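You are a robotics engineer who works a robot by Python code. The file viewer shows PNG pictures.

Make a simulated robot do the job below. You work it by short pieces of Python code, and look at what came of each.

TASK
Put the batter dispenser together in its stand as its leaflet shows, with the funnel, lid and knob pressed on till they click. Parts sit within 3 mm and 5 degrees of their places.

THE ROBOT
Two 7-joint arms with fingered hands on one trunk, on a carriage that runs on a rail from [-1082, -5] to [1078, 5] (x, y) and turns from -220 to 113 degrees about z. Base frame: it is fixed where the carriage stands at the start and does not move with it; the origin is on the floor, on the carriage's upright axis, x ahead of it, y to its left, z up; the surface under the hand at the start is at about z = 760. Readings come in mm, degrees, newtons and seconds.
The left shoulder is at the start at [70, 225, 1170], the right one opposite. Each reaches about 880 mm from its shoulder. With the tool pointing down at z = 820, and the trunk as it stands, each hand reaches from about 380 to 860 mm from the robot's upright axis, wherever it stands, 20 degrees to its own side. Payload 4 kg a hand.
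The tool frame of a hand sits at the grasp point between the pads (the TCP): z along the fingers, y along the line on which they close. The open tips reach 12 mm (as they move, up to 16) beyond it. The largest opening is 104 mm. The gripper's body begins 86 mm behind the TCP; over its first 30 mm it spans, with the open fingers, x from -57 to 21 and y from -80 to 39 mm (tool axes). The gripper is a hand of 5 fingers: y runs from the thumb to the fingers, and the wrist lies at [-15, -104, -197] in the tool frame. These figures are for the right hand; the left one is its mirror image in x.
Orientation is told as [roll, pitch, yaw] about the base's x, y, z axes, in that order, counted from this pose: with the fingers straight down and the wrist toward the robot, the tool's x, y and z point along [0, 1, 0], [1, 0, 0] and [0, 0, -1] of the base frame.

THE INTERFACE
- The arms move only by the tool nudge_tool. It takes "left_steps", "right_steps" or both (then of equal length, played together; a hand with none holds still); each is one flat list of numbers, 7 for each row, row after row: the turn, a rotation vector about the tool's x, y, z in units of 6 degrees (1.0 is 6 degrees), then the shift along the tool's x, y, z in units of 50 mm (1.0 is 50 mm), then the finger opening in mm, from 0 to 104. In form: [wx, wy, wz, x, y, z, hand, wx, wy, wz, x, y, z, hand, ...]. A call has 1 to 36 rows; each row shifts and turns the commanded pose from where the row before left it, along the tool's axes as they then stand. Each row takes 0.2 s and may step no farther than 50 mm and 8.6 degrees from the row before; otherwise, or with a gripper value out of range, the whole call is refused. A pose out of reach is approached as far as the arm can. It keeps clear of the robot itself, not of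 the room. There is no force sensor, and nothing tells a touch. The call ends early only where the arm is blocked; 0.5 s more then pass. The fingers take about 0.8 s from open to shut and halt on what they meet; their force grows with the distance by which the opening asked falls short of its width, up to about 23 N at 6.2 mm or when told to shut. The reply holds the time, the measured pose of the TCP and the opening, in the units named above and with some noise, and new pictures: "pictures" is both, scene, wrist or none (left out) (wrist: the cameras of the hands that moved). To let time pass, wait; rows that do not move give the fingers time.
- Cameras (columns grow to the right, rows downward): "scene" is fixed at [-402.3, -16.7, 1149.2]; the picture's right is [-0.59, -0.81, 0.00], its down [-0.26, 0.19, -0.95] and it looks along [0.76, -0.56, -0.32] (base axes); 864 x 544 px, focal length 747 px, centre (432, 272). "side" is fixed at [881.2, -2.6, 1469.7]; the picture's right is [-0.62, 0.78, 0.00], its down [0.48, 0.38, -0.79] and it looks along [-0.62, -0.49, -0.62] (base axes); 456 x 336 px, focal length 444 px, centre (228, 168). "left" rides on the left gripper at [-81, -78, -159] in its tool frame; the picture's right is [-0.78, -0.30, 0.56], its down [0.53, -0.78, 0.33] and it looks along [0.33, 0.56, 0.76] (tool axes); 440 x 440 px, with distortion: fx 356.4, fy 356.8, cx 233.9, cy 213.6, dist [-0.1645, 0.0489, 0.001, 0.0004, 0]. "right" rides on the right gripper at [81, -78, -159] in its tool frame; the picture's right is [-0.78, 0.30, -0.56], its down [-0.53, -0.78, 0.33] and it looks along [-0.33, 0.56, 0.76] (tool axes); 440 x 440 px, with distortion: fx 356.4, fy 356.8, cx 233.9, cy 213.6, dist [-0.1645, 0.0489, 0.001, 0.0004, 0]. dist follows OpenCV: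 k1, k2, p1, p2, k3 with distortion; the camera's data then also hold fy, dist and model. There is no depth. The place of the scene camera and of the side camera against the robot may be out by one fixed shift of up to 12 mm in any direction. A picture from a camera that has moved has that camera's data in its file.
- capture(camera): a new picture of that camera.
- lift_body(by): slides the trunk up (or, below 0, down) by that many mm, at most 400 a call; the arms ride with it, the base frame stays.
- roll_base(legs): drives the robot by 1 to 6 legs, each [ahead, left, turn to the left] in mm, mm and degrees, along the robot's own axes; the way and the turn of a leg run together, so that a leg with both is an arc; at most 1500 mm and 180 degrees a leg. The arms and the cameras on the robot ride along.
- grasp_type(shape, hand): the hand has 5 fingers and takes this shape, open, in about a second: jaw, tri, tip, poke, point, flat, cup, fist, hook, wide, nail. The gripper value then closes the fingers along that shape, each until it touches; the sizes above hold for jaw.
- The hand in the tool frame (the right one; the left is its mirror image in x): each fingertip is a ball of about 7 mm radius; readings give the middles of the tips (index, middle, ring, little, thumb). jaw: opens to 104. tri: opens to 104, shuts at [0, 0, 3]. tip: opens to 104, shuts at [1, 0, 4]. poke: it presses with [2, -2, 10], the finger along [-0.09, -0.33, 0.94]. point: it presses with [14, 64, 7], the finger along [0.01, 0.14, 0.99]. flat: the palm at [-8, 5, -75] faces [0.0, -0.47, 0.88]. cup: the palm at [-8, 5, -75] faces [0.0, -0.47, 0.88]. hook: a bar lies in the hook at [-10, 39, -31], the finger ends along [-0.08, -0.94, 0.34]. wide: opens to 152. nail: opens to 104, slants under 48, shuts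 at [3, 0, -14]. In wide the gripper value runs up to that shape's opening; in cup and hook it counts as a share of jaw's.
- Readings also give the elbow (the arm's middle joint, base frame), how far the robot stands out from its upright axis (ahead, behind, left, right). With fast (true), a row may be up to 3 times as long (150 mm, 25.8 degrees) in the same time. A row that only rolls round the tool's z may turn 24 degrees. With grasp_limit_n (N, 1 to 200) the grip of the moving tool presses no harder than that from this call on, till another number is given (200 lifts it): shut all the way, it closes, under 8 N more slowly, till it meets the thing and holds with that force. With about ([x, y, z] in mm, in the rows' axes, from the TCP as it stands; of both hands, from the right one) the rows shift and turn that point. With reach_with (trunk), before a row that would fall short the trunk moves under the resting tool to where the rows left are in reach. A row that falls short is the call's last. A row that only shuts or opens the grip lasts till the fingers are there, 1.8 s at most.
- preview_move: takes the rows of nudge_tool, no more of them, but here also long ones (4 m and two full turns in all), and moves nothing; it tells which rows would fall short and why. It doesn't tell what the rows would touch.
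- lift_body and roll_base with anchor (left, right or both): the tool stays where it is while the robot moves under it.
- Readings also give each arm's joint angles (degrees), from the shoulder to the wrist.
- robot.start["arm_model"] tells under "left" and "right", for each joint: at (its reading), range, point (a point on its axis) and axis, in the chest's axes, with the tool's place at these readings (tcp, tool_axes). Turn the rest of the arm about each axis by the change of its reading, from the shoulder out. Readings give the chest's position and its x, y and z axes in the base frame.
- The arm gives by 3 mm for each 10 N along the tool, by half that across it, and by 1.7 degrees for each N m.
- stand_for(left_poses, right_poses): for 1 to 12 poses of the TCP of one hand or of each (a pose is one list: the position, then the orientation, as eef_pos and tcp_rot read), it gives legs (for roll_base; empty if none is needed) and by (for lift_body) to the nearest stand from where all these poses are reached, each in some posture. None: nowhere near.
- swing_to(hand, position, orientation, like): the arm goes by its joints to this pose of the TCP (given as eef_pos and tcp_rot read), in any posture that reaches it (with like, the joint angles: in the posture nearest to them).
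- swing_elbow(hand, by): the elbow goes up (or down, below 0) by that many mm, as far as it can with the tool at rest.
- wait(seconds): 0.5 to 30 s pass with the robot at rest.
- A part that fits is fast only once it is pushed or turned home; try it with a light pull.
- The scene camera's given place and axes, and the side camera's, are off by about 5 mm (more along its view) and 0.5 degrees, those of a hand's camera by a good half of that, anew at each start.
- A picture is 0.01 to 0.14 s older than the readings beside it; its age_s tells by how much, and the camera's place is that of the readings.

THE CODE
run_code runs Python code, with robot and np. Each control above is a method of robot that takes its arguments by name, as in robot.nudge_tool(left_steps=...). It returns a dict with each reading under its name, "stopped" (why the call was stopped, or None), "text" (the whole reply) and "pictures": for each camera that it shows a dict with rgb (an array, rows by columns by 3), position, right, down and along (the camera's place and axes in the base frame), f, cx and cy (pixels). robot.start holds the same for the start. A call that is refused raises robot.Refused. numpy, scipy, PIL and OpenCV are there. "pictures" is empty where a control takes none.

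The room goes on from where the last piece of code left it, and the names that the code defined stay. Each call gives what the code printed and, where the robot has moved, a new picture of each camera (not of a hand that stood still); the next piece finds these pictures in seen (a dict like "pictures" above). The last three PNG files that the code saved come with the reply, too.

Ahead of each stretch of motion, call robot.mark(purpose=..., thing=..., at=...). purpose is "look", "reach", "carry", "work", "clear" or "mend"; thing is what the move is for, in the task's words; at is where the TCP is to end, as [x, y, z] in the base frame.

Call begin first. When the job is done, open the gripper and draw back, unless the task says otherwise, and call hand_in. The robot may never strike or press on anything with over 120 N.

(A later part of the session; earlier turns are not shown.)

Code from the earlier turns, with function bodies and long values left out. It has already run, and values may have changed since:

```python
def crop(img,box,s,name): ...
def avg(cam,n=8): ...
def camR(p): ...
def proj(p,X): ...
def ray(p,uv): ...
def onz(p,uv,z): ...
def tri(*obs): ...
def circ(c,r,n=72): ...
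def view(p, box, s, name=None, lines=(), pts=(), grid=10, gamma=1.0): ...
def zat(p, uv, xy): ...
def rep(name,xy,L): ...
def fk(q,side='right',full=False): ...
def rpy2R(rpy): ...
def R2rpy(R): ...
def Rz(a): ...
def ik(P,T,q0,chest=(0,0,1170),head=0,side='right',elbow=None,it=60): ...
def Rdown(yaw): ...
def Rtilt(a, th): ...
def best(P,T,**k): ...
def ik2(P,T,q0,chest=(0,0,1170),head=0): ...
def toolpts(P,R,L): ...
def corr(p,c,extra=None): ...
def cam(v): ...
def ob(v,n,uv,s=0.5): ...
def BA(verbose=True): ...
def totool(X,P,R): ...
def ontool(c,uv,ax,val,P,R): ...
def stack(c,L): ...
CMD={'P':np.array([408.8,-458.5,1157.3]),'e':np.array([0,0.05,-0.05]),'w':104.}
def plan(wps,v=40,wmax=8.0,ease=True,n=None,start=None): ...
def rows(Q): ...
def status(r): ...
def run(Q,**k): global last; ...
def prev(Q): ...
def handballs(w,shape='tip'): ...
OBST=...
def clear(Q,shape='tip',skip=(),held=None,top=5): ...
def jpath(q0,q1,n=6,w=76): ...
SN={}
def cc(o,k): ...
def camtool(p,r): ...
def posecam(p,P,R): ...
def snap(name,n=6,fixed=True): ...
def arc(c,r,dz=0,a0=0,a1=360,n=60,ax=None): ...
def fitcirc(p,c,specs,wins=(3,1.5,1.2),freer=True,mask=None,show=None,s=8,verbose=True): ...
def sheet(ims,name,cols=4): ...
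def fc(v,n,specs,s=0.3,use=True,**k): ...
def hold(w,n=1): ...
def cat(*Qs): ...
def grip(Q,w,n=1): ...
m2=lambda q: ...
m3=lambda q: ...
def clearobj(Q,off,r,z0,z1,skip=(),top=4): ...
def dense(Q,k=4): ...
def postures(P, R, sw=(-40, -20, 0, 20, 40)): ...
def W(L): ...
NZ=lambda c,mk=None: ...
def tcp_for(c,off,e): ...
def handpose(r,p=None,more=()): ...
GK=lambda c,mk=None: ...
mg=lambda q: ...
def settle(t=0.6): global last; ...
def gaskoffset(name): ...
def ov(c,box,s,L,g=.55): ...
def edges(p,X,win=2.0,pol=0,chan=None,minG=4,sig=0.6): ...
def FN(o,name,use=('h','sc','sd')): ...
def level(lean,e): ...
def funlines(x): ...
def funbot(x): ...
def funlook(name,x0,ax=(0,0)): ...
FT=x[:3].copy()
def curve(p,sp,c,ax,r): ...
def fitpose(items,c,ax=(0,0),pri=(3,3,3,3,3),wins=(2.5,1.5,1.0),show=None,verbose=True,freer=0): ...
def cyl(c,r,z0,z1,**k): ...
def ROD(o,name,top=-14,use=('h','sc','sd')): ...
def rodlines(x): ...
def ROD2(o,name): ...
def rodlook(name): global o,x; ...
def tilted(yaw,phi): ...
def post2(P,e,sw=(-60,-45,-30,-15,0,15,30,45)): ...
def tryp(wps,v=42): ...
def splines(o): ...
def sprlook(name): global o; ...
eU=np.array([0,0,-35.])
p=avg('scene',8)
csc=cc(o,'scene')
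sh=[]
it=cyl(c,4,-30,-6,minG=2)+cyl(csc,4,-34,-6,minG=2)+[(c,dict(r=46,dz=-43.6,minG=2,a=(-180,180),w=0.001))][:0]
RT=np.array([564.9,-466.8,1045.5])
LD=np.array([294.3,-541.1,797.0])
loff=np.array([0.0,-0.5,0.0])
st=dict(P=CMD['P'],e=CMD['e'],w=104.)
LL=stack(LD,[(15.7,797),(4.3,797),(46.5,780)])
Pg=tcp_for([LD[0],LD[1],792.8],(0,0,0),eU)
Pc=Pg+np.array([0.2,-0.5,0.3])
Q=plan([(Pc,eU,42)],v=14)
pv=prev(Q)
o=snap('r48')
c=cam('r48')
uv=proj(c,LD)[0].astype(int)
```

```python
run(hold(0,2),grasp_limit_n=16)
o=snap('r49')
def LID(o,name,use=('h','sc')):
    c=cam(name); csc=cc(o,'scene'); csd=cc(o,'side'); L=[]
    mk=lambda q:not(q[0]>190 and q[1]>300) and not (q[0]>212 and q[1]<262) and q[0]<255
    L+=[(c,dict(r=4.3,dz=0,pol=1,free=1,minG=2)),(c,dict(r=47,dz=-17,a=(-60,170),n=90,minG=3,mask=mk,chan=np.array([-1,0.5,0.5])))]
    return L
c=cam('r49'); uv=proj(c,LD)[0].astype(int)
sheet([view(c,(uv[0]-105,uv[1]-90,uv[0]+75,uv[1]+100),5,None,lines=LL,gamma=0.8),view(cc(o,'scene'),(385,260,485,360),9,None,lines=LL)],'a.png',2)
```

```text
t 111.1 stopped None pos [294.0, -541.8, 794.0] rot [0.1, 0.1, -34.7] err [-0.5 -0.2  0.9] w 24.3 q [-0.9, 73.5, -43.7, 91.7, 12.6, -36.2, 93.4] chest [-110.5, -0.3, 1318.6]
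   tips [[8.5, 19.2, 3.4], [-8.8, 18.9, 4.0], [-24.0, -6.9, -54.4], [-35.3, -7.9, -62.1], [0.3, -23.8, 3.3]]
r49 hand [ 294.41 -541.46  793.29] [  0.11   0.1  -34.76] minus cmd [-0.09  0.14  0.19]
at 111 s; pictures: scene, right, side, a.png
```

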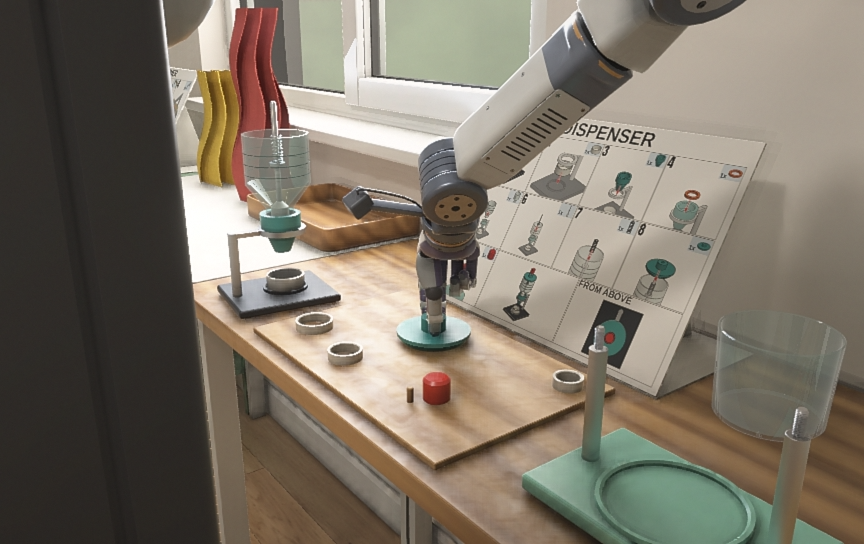

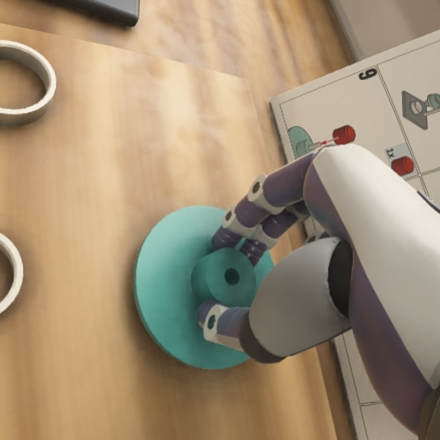

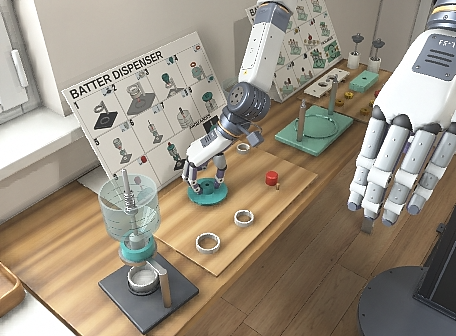

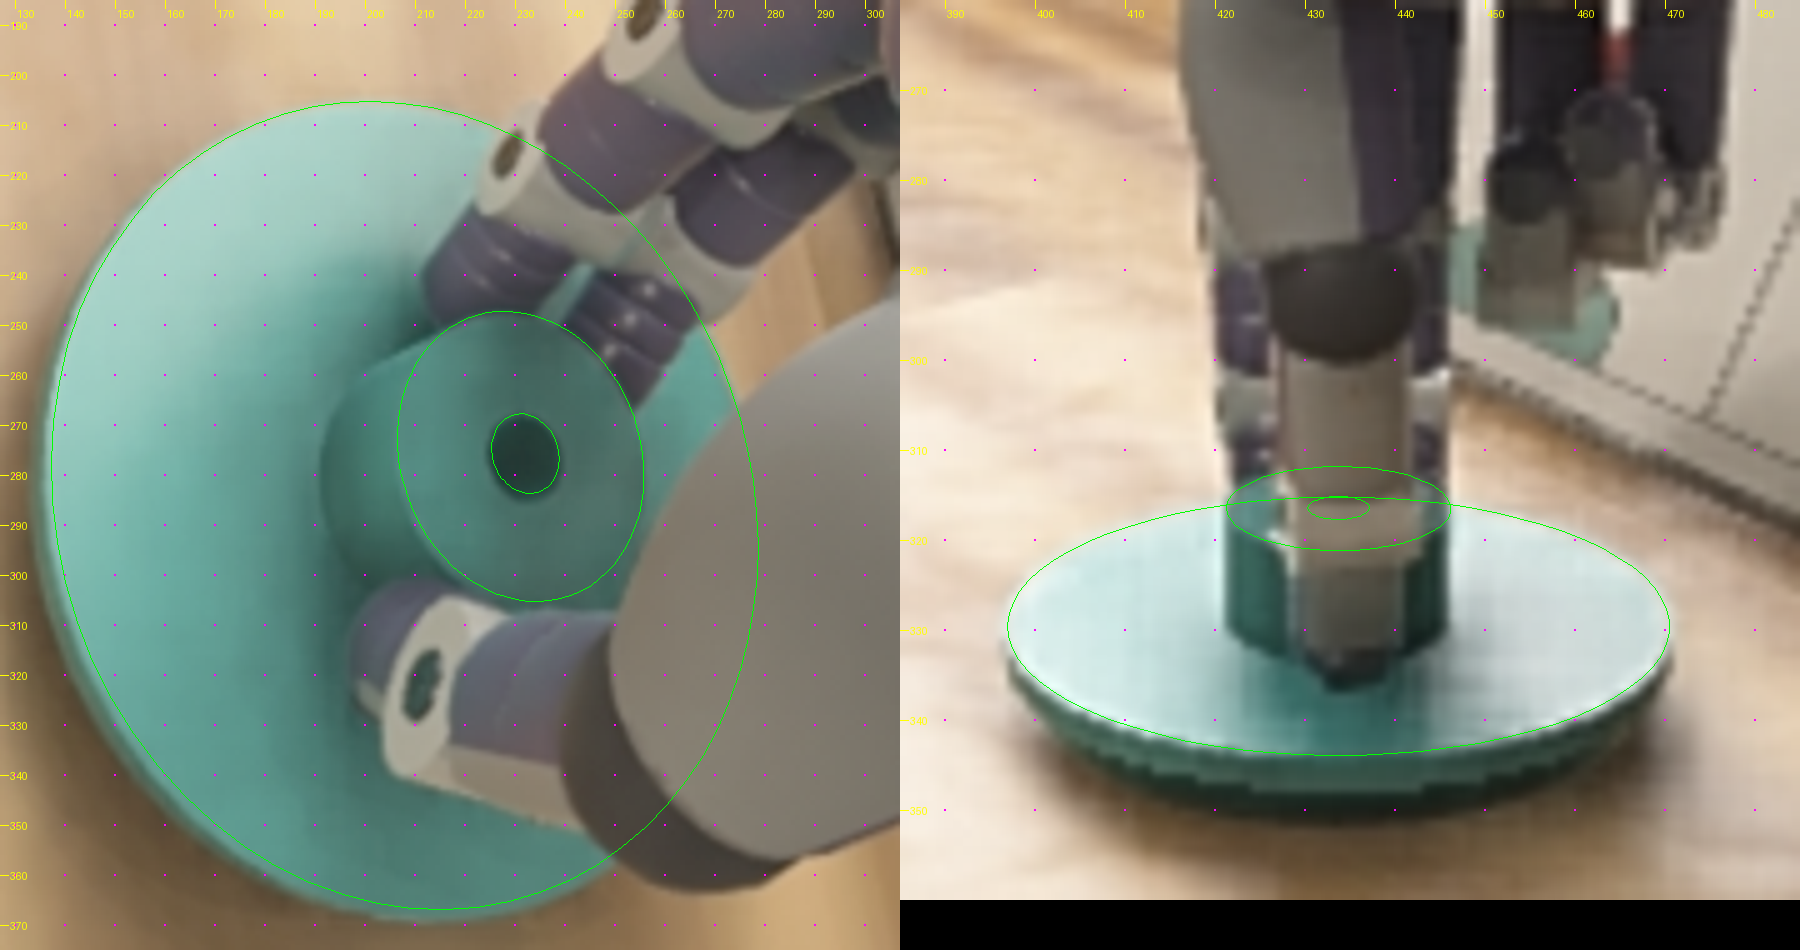

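```python
OBST.pop('lid',None); OBST.pop('boss',None)
loff=totool(LD+np.array([-0.5,0.3,0]),o['P'],o['R']); print(loff)
Pt=tcp_for(RT+[0,0,29.7+6],loff,eU)+np.array([0.4,0.2,0]); print(Pt)
P0=CMD['P'].copy()
Q=plan([(P0+[0,0,22],eU,0),((385,-515,920),eU,0),((455,-495,1045),eU,0),(Pt+[-50,13*-1,14],eU,0),(Pt,eU,0)],v=40)
pv=prev(Q); clear(dense(Q),'tri',held=28); clearobj(dense(Q)[2:],loff,47.5,-29.7,0,skip=('table',)); print(np.round(Q,1))
assert 'every row' in pv['text']
robot.mark(purpose='carry',thing='lid',at=[float(Pt[0]),float(Pt[1]),1018.0])
run(Q)
o=snap('r50')
def lidlines(x):
    ax=np.radians(x[3:5]); return [arc(x[:3],r_,dz,ax=ax,n=80) for r_,dz in [(4.3,0),(15.7,0),(47,-17),(47,-21),(42.5,-29.7)]]
xl=np.r_[o['P']+o['R']@loff,0,0]; print(xl)
LL=lidlines(xl)+[(l,(255,255,0)) for l in stack(RT,[(4,1045.5),(4,1020)])]+[(L,(0,255,255)) for L in stack(FT,[(46,1000.9)])]
c=cam('r50')
sheet([view(c,(120,190,300,380),5,None,lines=LL,gamma=0.8),view(cc(o,'side'),(85,125,170,220),10,None,lines=LL)],'a.png',2)
view(cc(o,'scene'),(225,55,325,150),11,'b.png',lines=LL);
```

```text
[ 0.2  -0.89 -3.71]
[ 565.91 -467.27 1077.49]
14 rows: every row is in reach
right fingertips at the last pose, as now bent (base frame): [[587.0, -471.0, 1073.0], [575.0, -485.0, 1073.0], [546.0, -484.0, 1132.0], [539.0, -493.0, 1139.0], [547.0, -455.0, 1074.0]]
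clear [('rod', (22.4, 55)), ('table', (22.8, 0)), ('funnel', (56.7, 37)), ('leaflet', (70.0, 0)), ('ringB', (86.9, 0))]
load clear [('rod', (5.5, 53)), ('funnel', (26.9, 35)), ('ringB', (54.2, 2)), ('fneck', (78.5, 28))]
[[ 294.5 -541.6  805.9    0.     0.   -35.     0. ]
 [ 298.5 -540.4  832.8    0.     0.   -35.     0. ]
 [ 320.8 -533.8  860.9    0.     0.   -35.     0. ]
 [ 348.2 -525.8  883.9    0.     0.   -35.     0. ]
 [ 374.9 -517.9  907.8    0.     0.   -35.     0. ]
 [ 395.7 -511.9  937.3    0.     0.   -35.     0. ]
 [ 412.1 -507.1  969.8    0.     0.   -35.     0. ]
 [ 427.8 -502.5 1002.6    0.     0.   -35.     0. ]
 [ 446.2 -497.4 1033.9    0.     0.   -35.     0. ]
 [ 469.6 -491.3 1061.5    0.     0.   -35.     0. ]
 [ 496.6 -485.  1085.3    0.     0.   -35.     0. ]
 [ 531.  -476.4 1090.4    0.     0.   -35.     0. ]
 [ 554.9 -470.2 1083.3    0.     0.   -35.     0. ]
 [ 565.9 -467.3 1077.5    0.     0.   -35.     0. ]]
t 114.3 stopped None pos [566.4, -467.5, 1076.6] rot [-0.2, 0.3, -34.8] err [ 0.49 -0.23 -0.89] w 23.2 q [56.5, 47.9, -40.0, 73.8, 34.9, -79.4, 46.0] chest [-110.3, -0.4, 1317.9]
   tips [[8.1, 17.9, 3.8], [-9.7, 16.7, 2.4], [-25.6, -4.5, -65.0], [-37.1, -5.2, -69.8], [0.5, -19.8, 2.8]]
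r50 hand [ 566.78 -467.49 1076.  ] [ -0.24   0.28 -34.79] minus cmd [ 0.87 -0.21 -1.49]
[ 566.19 -466.81 1079.71    0.      0.  ]
at 114 s; pictures: scene, right, side, a.png, b.png
```

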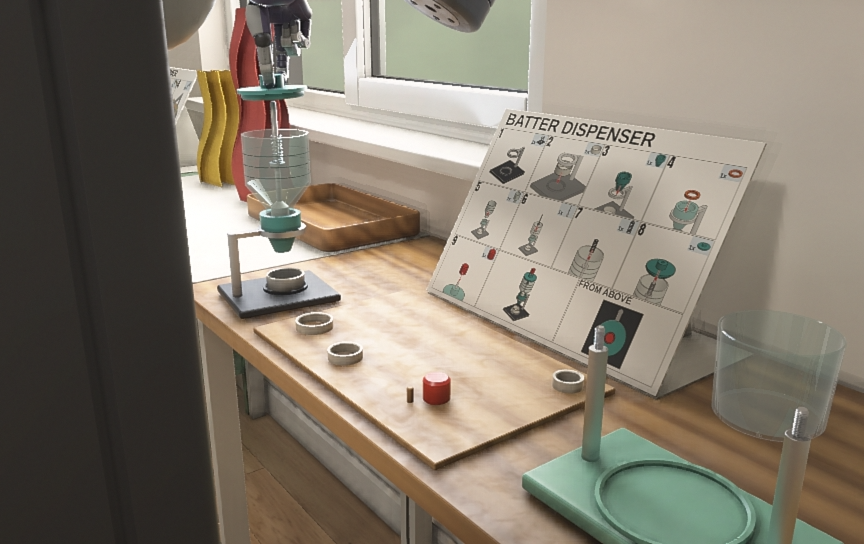

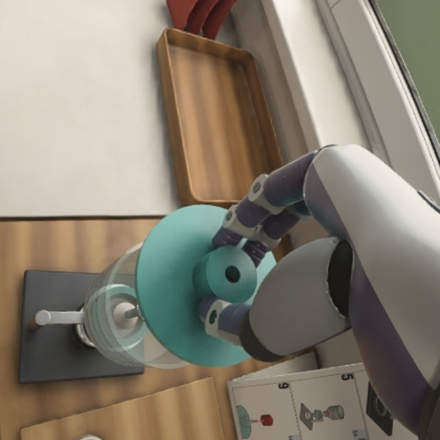

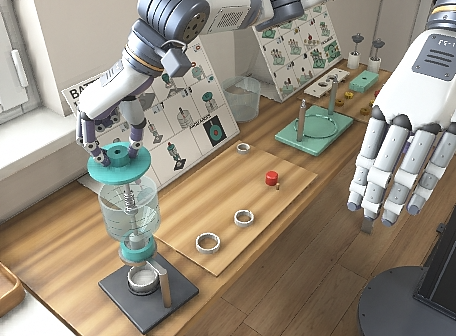

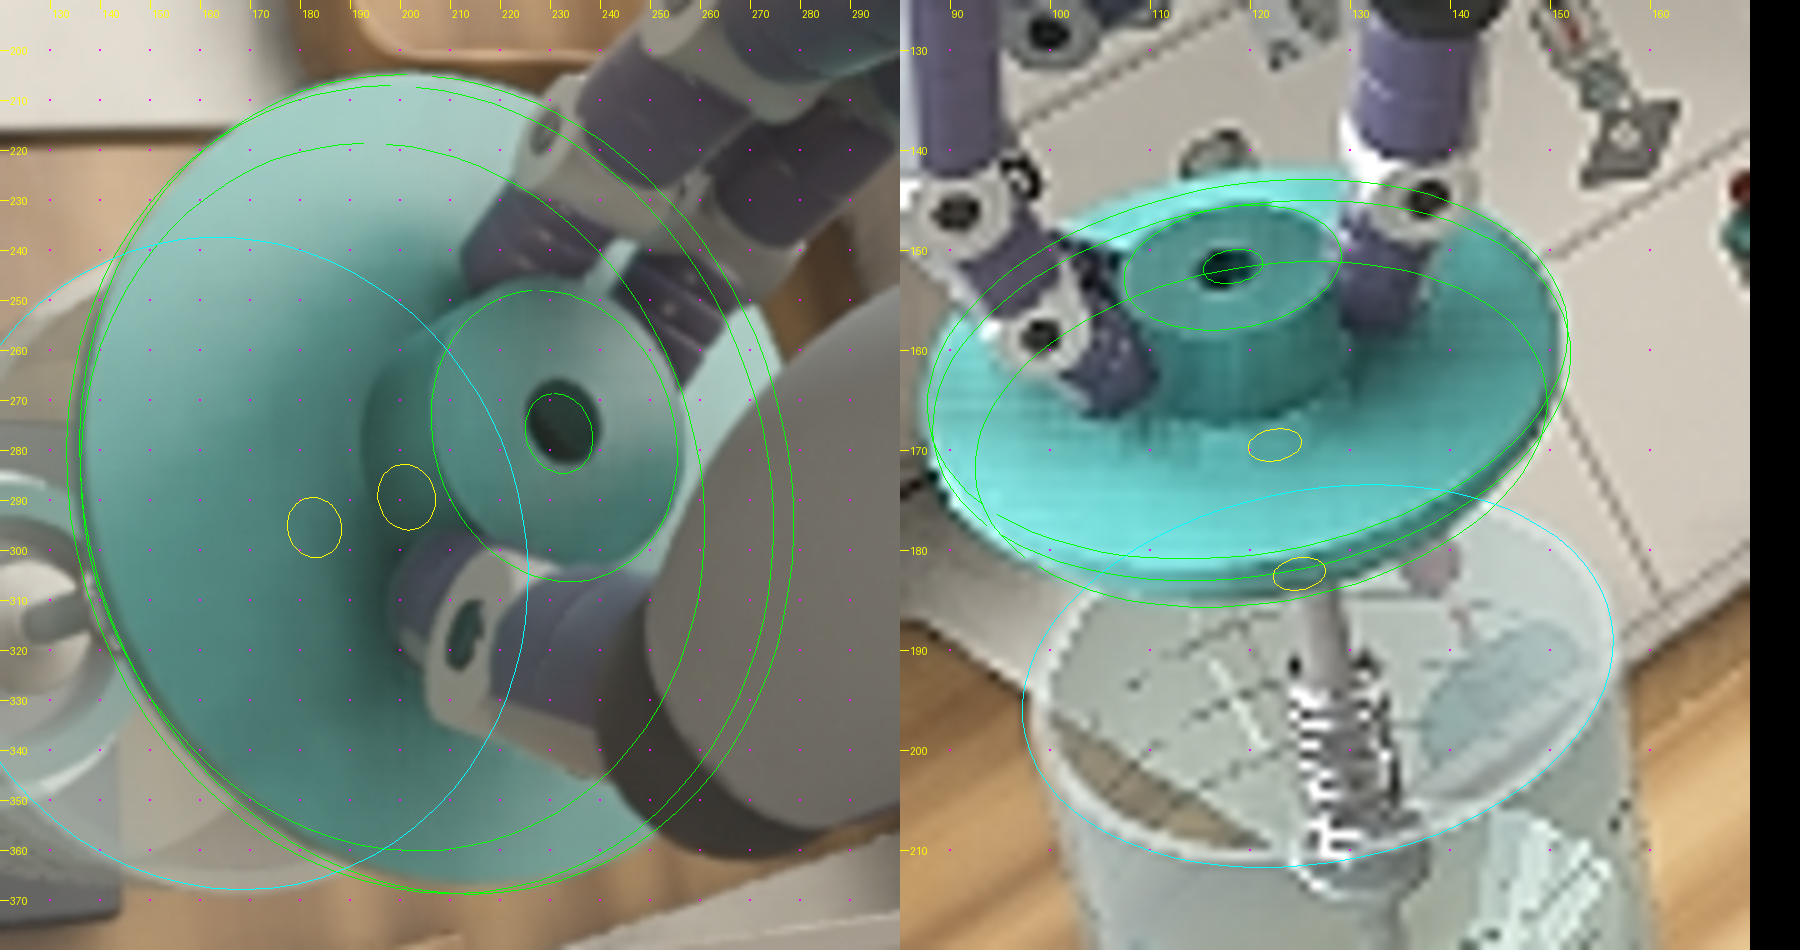

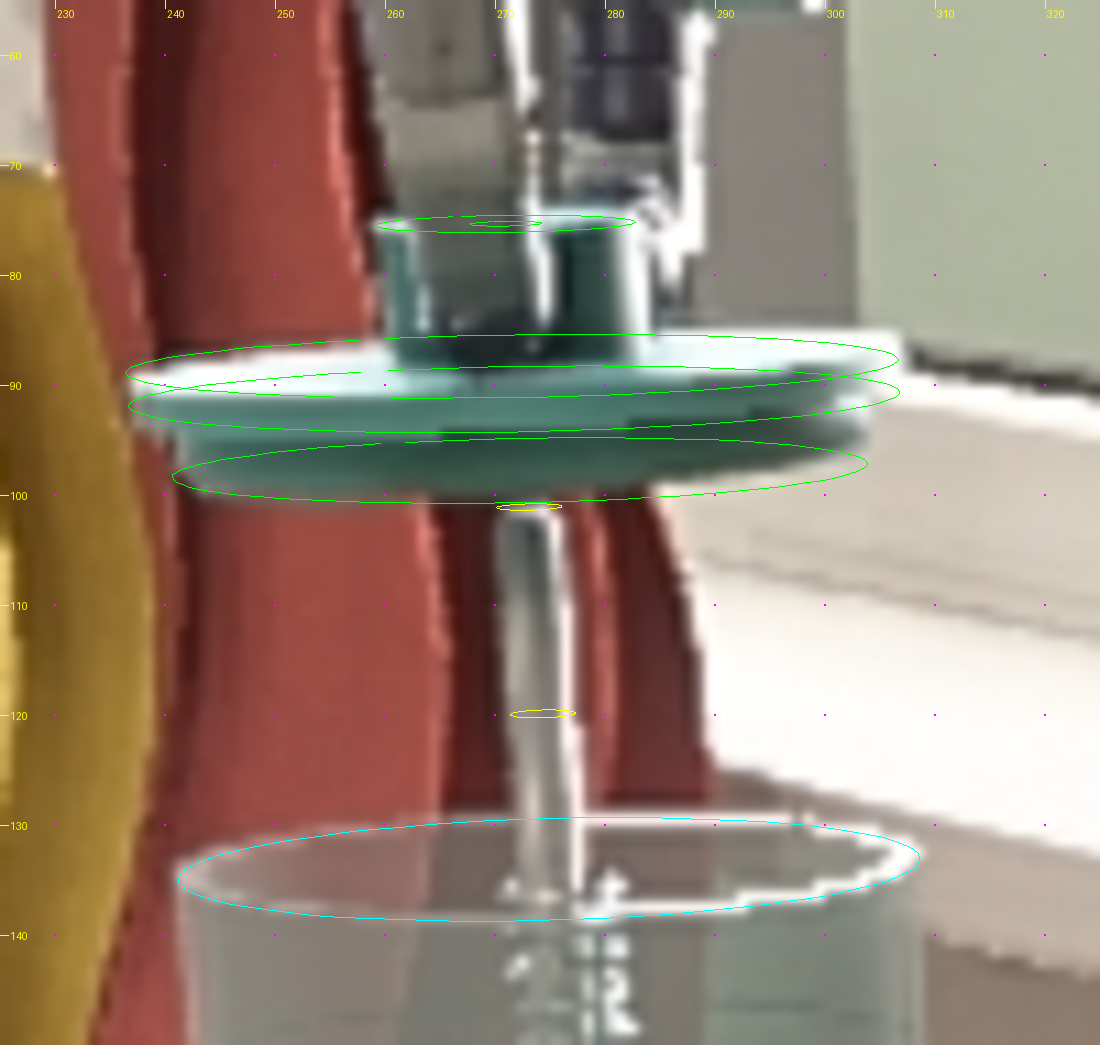

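```python
TE=np.array([-1,0.6,0.4])
def LID(o,name,use=('h','sc','sd'),fr=0,G=None):
    G=G or LG
    c=cam(name); csc=cc(o,'scene'); csd=cc(o,'side'); L=[]
    L+=[(c,dict(r=G['h'],dz=0,minG=2,free=fr,n=40))]
    L+=[(c,dict(r=G['R'],dz=G['z2'],a=(40,160),n=60,minG=2,chan=TE,free=fr))]
    L+=[(c,dict(r=G['R'],dz=G['z1'],a=(-8,20),n=16,minG=2,chan=TE,free=fr)),(c,dict(r=G['R'],dz=G['z1'],a=(178,195),n=10,minG=2,chan=TE,free=fr))]
    L+=[(c,dict(r=G['b'],dz=0,a=(-70,10),n=24,minG=2,free=fr))]
    return L
LG=dict(h=4.4,R=47,z1=-17,z2=-21,b=15.7)
sh=[]
for nm in ['r47','r48']:
    fitpose(LID(SN[nm],nm,fr=1),LD,pri=(2,2,.01,.01,.01),show=sh)
sheet(sh,'a.png',2)
```

```text
  pose c [ 294.67 -541.19  797.  ] lean [ 0. -0.] r [ 4.63 46.5  46.83 47.27 15.88] n [40, 60, 16, 5, 24] mad 0.10
  pose c [ 294.5  -541.33  797.  ] lean [-0. -0.] r [ 4.65 46.68 46.93 47.23 16.04] n [40, 45, 16, 6, 23] mad 0.10
at 114 s; pictures: a.png
```

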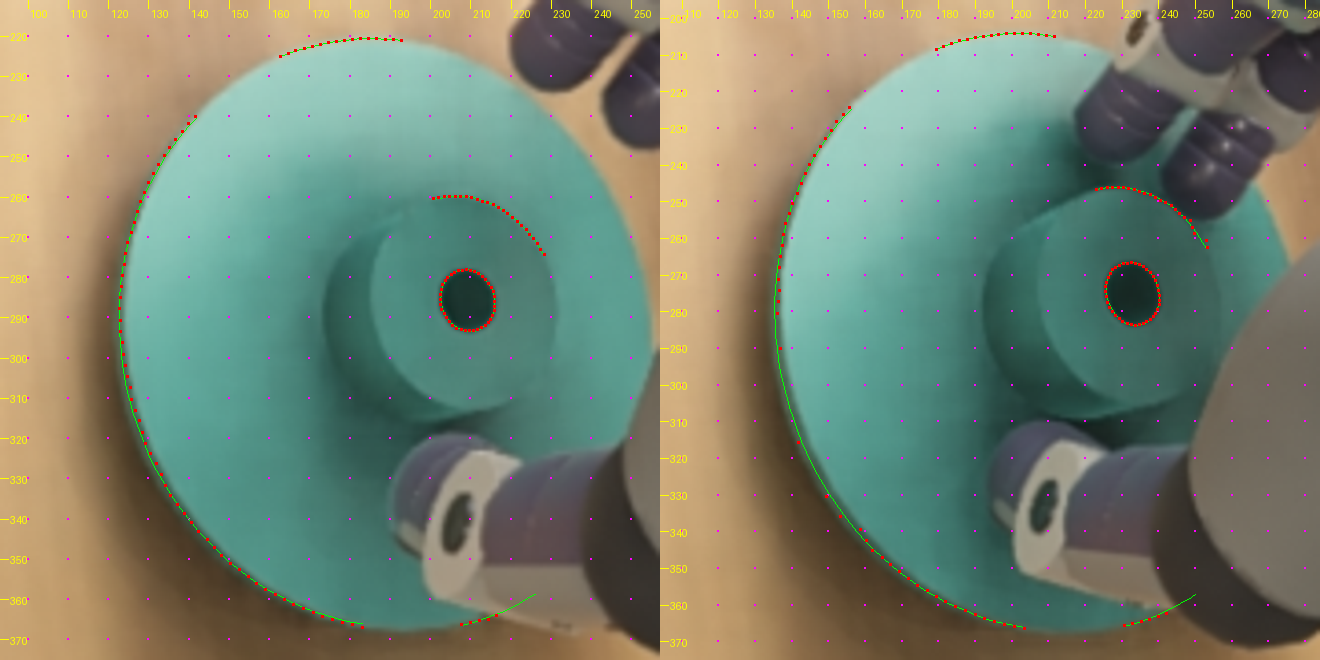

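```python
def LID(o,name,use=('h','sc','sd'),fr=0):
    c=cam(name); csc=cc(o,'scene'); csd=cc(o,'side'); L=[]
    if 'h' in use:
        L+=[(c,dict(r=4.65,dz=0,minG=2,free=fr,n=40))]
        L+=[(c,dict(r=47,dz=-17,a=(45,150),n=60,minG=2,pol=-1,chan=np.array([0,.5,.5]),ws=.7,free=fr))]
        L+=[(c,dict(r=47,dz=-17,a=(-8,22),n=16,minG=2,pol=-1,chan=TE,free=fr)),(c,dict(r=47,dz=-17,a=(165,195),n=16,minG=2,pol=-1,chan=TE,free=fr))]
        L+=[(c,dict(r=16,dz=0,a=(-70,-15),n=20,minG=2,free=fr))]
        L+=[(c,dict(r=47,dz=-17,a=(-66,-52),n=8,minG=2,pol=-1,chan=TE,free=fr))]
    if 'sd' in use:
        L+=[(csd,dict(r=4.65,dz=0,minG=3,n=16,ws=.6,free=fr))]
        L+=[(csd,dict(r=47,dz=-17,a=(215,275),n=24,minG=3,pol=-1,chan=TE,ws=.7,free=fr))]
        L+=[(csd,dict(r=47,dz=-17,a=(5,125),n=40,minG=3,pol=-1,chan=np.array([0,.5,.5]),ws=.6,free=fr))]
    if 'sc' in use:
        L+=[(csc,dict(r=47,dz=-17,a=(85,125),n=20,minG=3,free=fr,ws=.7)),(csc,dict(r=47,dz=-17,a=(182,225),n=20,minG=3,free=fr,ws=.7))]
        L+=[(csc,dict(r=42.5,dz=-29.7,a=(95,140),n=20,minG=3,free=1,ws=.7,chan=TE)),(csc,dict(r=42.5,dz=-29.7,a=(170,215),n=20,minG=3,free=1,ws=.7,chan=TE))][:0]
    return L
sh=[]
fitpose(LID(SN['r48'],'r48',use=('h',)),LD,pri=(2,2,2,3,3))
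fitpose(LID(SN['r47'],'r47',use=('h',)),LD,pri=(2,2,2,3,3))
o=SN['r50']
fitpose(LID(o,'r50',use=('h',)),xl[:3]+[1,-.3,0],ax=(0.5,1.5),pri=(2,2,2,3,3))
xl2=fitpose(LID(o,'r50'),xl[:3]+[1,-.3,0],ax=(0.5,1.5),pri=(2,2,2,3,3),show=sh)
sheet(sh,'a.png',3)
LL=lidlines(xl2)+[(l,(255,255,0)) for l in stack(RT,[(4,1045.5),(4,1020)])]
view(cc(o,'scene'),(225,60,325,120),14,'b.png',lines=LL);
```

```text
pose c [ 294.43 -541.05  797.36] lean [0.2  0.48] r  n [40, 60, 16, 12, 20, 2] mad 0.10
  pose c [ 294.63 -541.18  796.92] lean [ 0.26 -0.04] r  n [40, 60, 16, 12, 20, 8] mad 0.10
  pose c [ 567.34 -467.47 1080.05] lean [1.5  2.49] r  n [40, 58, 16, 16, 18, 0] mad 0.10
  pose c [ 567.39 -467.61 1079.82] lean [1.56 1.77] r  n [40, 58, 16, 16, 18, 0, 14, 21, 34, 20, 18] mad 0.10
at 114 s; pictures: a.png, b.png
```

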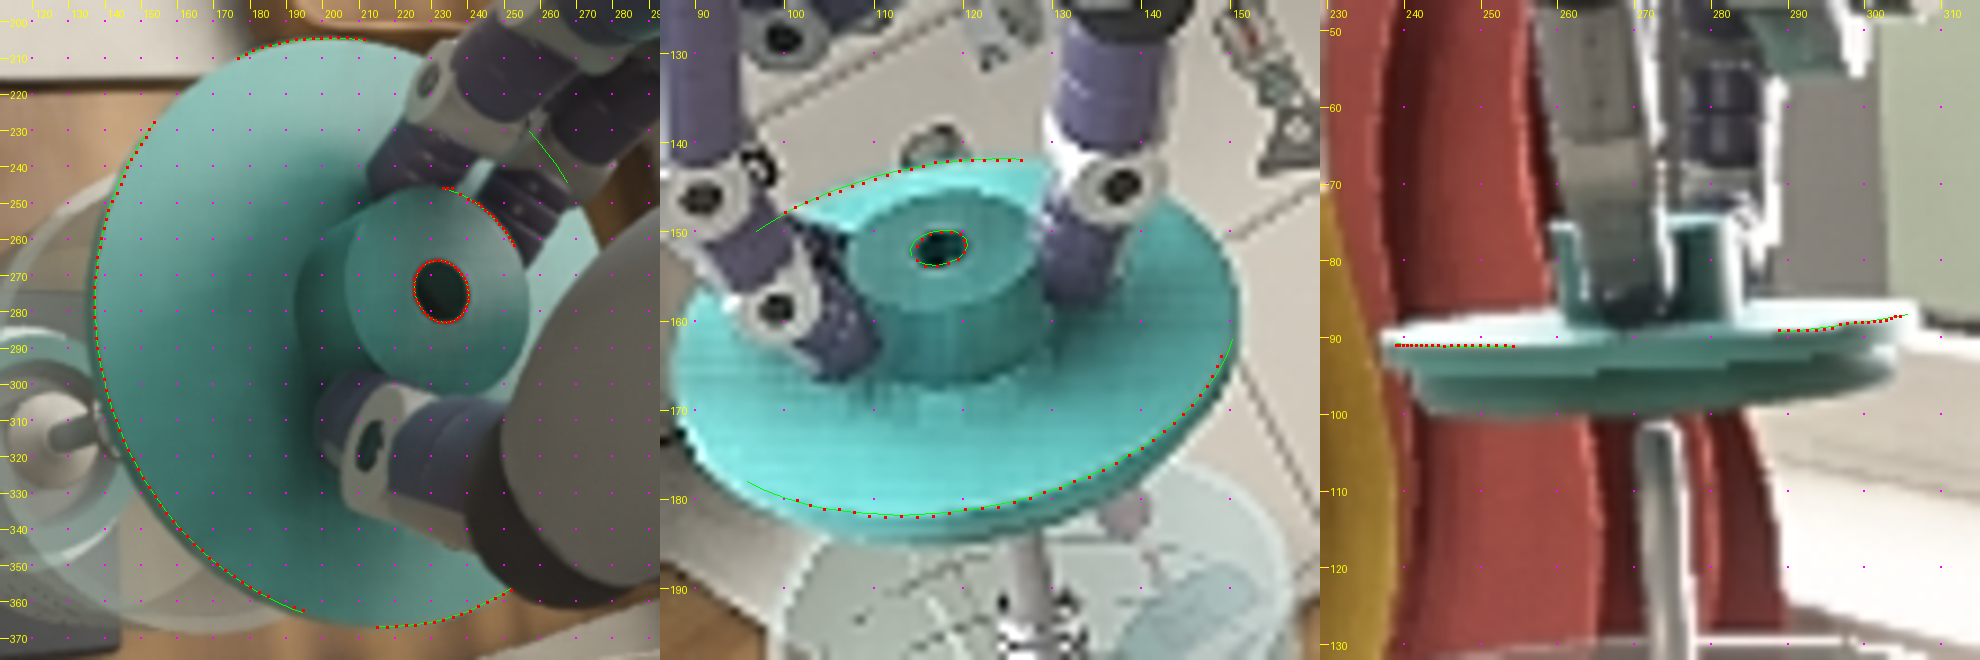

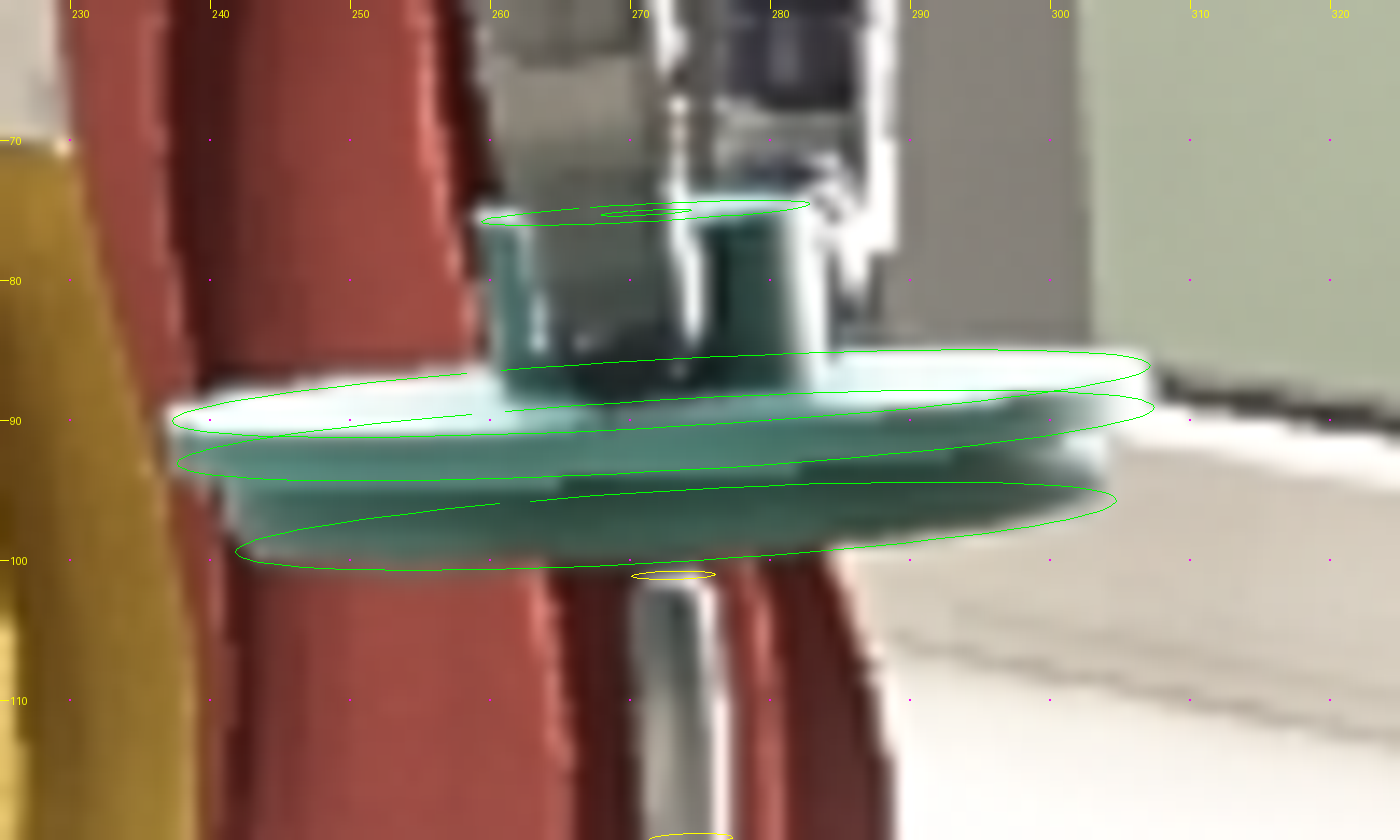

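```python
loff=totool(xl2[:3],o['P'],o['R']); print(loff)
e=level(xl2[3:5],CMD['e']); print(e)
# measured orientation offset is kept, so use the measured pose for the offset
Rm=rpy2R(level(xl2[3:5],R2rpy(o['R'])))
P=np.array([564.8,-466.7,1078.8])-Rm@loff-np.array([0.3,-0.2,-0.8]); print(P)
Q=plan([(P,e,0)],v=3,wmax=1.5); pv=prev(Q); assert 'every row' in pv['text']
run(Q)
def lidlook(name,ax=(0,0),use=('h','sc','sd')):
    global o,xl
    o=snap(name); sh=[]
    xl=fitpose(LID(o,name,use),o['P']+o['R']@loff,ax=ax,pri=(2,2,2,3,3),show=sh)
    a=np.radians(xl[3:5]); print('plug bottom centre',xl[:3]-29.7*np.array([np.sin(a[0]),np.sin(a[1]),1]),'in hand',totool(xl[:3],o['P'],o['R']))
    sheet(sh,'a.png',3)
    LL=lidlines(xl)+[(l,(255,255,0)) for l in stack(RT,[(4,1045.5),(4,1020),(11,961.2)])]+[(L,(0,255,255)) for L in stack(FT,[(46,1000.9)])]
    u=proj(cc(o,'scene'),xl[:3])[0].astype(int)
    view(cc(o,'scene'),(225,u[1]-15,325,max(u[1]+45,170)),10,'b.png',lines=LL)
lidlook('r51')
```

```text
[ 0.23  0.55 -3.82]
[  2.34  -0.26 -35.01]
[ 564.   -466.26 1075.77]
4 rows: every row is in reach
right fingertips at the last pose, as now bent (base frame): [[583.0, -470.0, 1071.0], [572.0, -485.0, 1072.0], [544.0, -487.0, 1139.0], [536.0, -496.0, 1143.0], [548.0, -454.0, 1072.0]]
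t 115.4 stopped None pos [563.8, -466.9, 1074.9] rot [2.3, -0.2, -34.9] err [-0.2  -0.64 -0.87] w 23.3 q [54.7, 49.2, -38.5, 75.7, 36.2, -77.9, 47.3] chest [-110.3, -0.4, 1317.9]
   tips [[8.1, 17.9, 3.8], [-9.7, 16.7, 2.4], [-25.6, -4.5, -65.0], [-37.1, -5.2, -69.8], [0.0, -20.5, 3.1]]
r51 hand [ 564.05 -466.63 1075.22] [  2.28  -0.18 -34.88] minus cmd [ 0.05 -0.38 -0.55]
  pose c [ 564.28 -466.98 1079.48] lean [-0.02 -0.22] r  n [40, 58, 16, 16, 18, 0, 14, 20, 36, 20, 19] mad 0.10
plug bottom centre [ 564.29 -466.87 1049.78] in hand [ 0.02  0.41 -4.26]
at 115 s; pictures: scene, side, a.png, b.png
```

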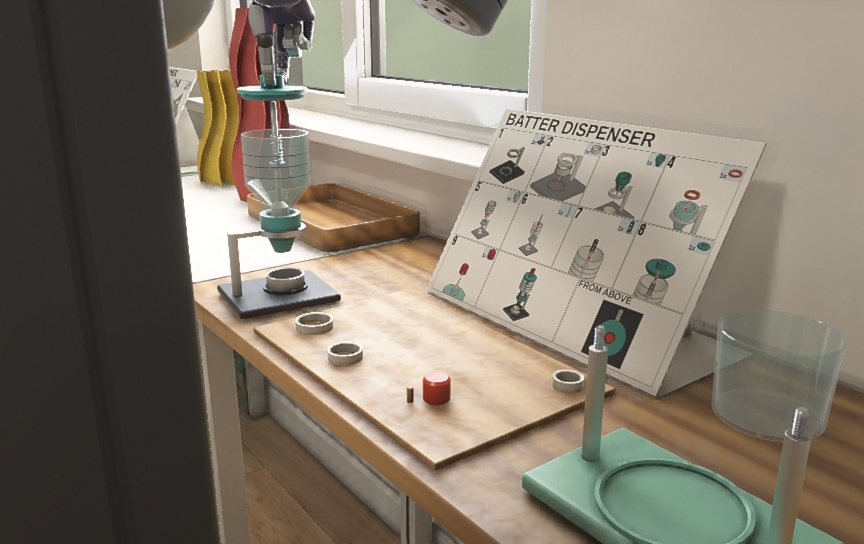

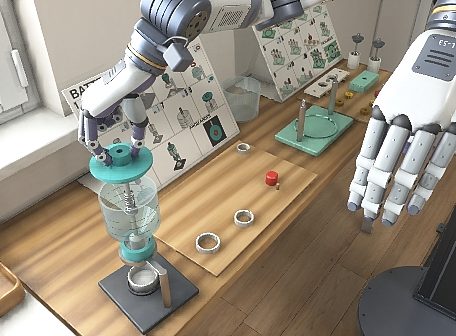

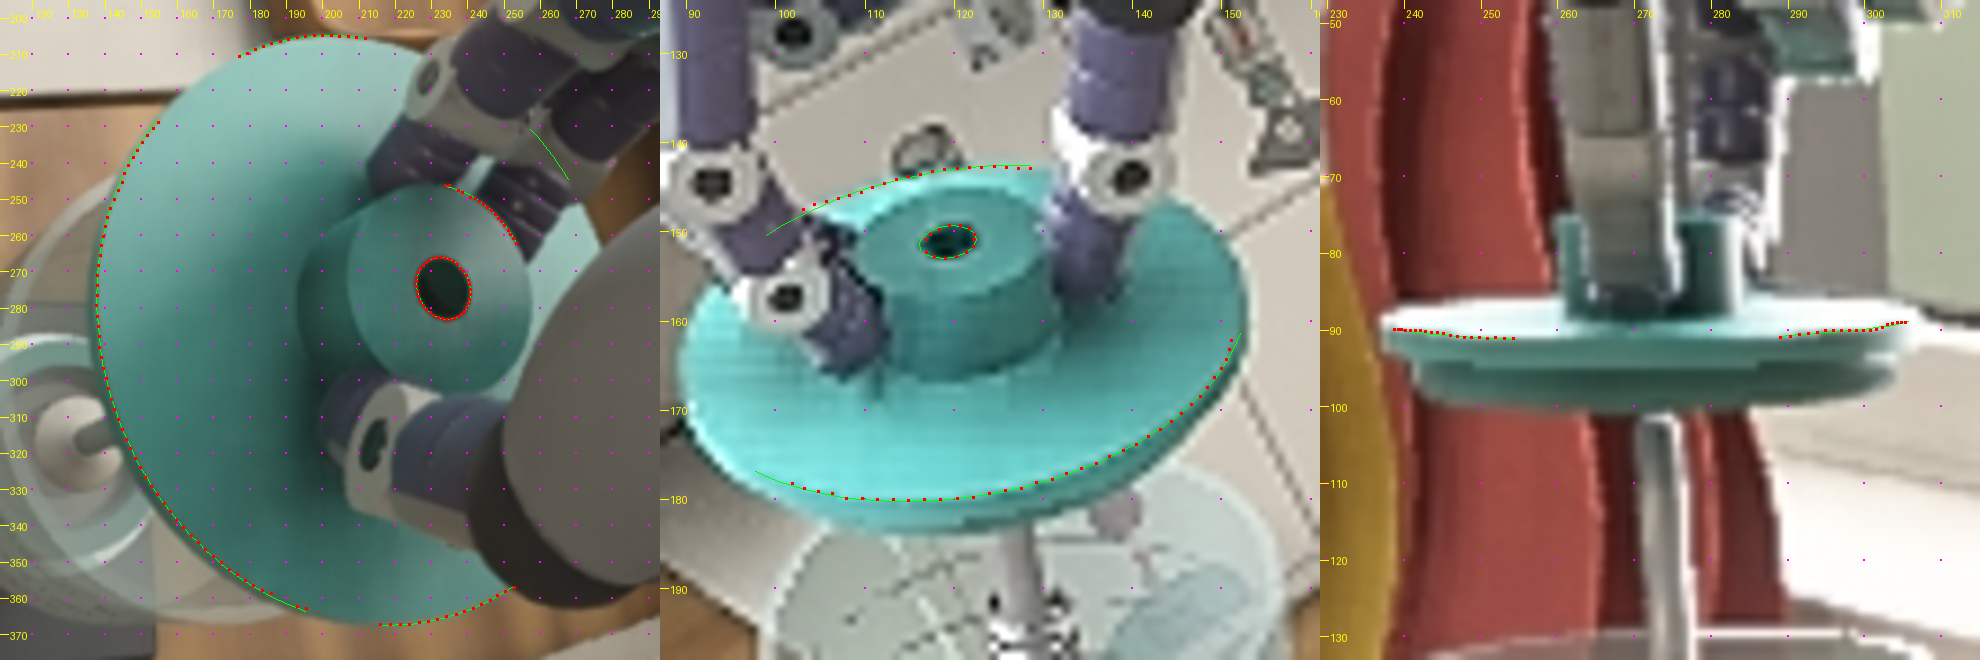

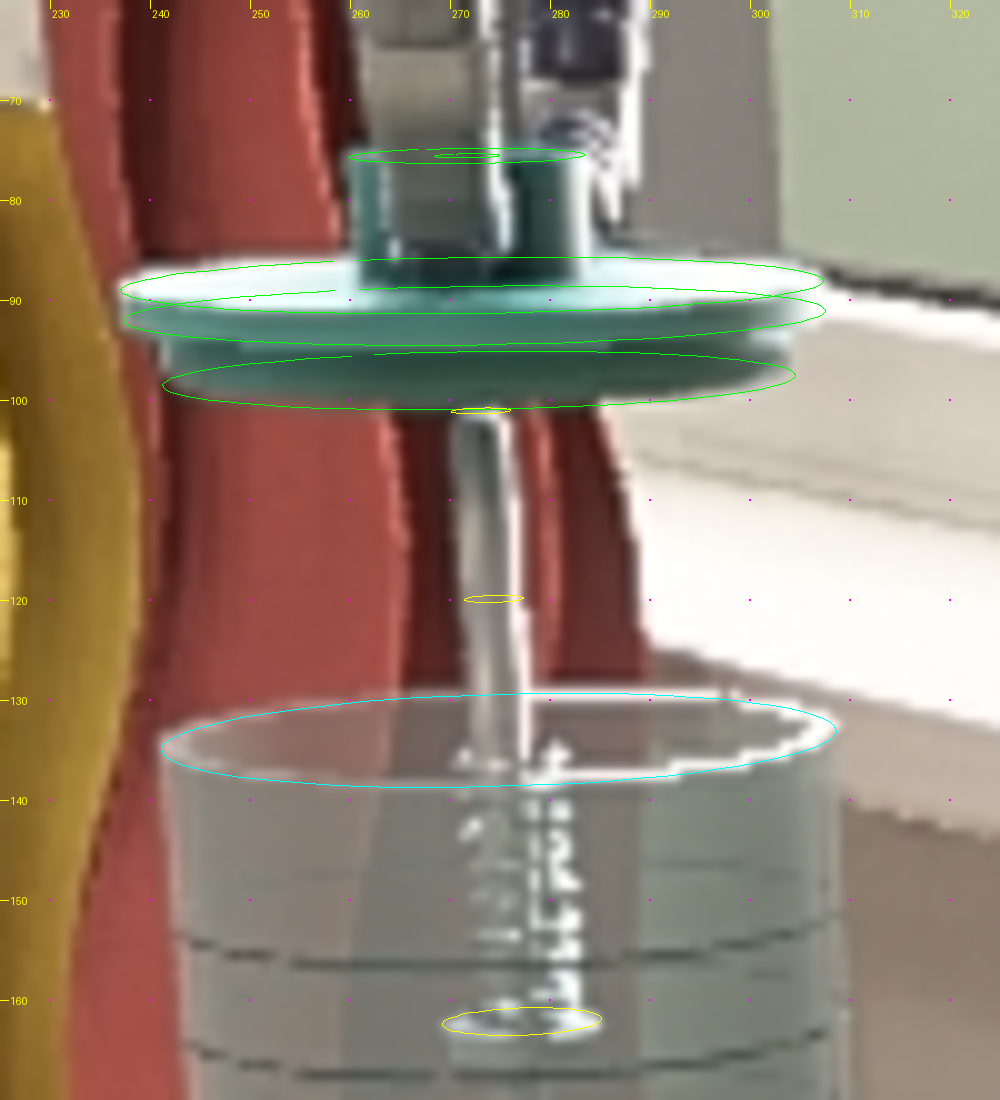

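```python
loff=totool(xl[:3],o['P'],o['R'])
e=CMD['e'].copy(); P0=CMD['P']+np.array([0.4,0.1,0])
run(W([(P0+[0,0,-1.5],e,0),(P0+[0,0,-4],e,0),(P0+[0,0,-6.5],e,0),(P0+[0,0,-9],e,0)]))
lidlook('r52')
```

```text
t 116.5 stopped None pos [564.1, -465.8, 1065.2] rot [2.4, -0.2, -34.8] err [-0.3   0.36 -1.57] w 23.3 q [53.6, 49.0, -38.6, 75.5, 35.8, -76.8, 47.7] chest [-110.4, -0.5, 1317.9]
   tips [[8.1, 17.9, 3.8], [-9.7, 16.7, 2.4], [-25.6, -4.5, -65.0], [-37.1, -5.2, -69.8], [0.0, -20.5, 3.1]]
r52 hand [ 564.11 -465.78 1064.83] [  2.32  -0.15 -34.79] minus cmd [-0.29  0.38 -1.95]
  pose c [ 564.3  -466.12 1069.17] lean [-0.15 -0.25] r  n [40, 56, 16, 16, 18, 0, 16, 20, 34, 20, 20] mad 0.11
plug bottom centre [ 564.37 -465.99 1039.47] in hand [ 0.    0.36 -4.34]
at 117 s; pictures: scene, right, side, a.png, b.png
```

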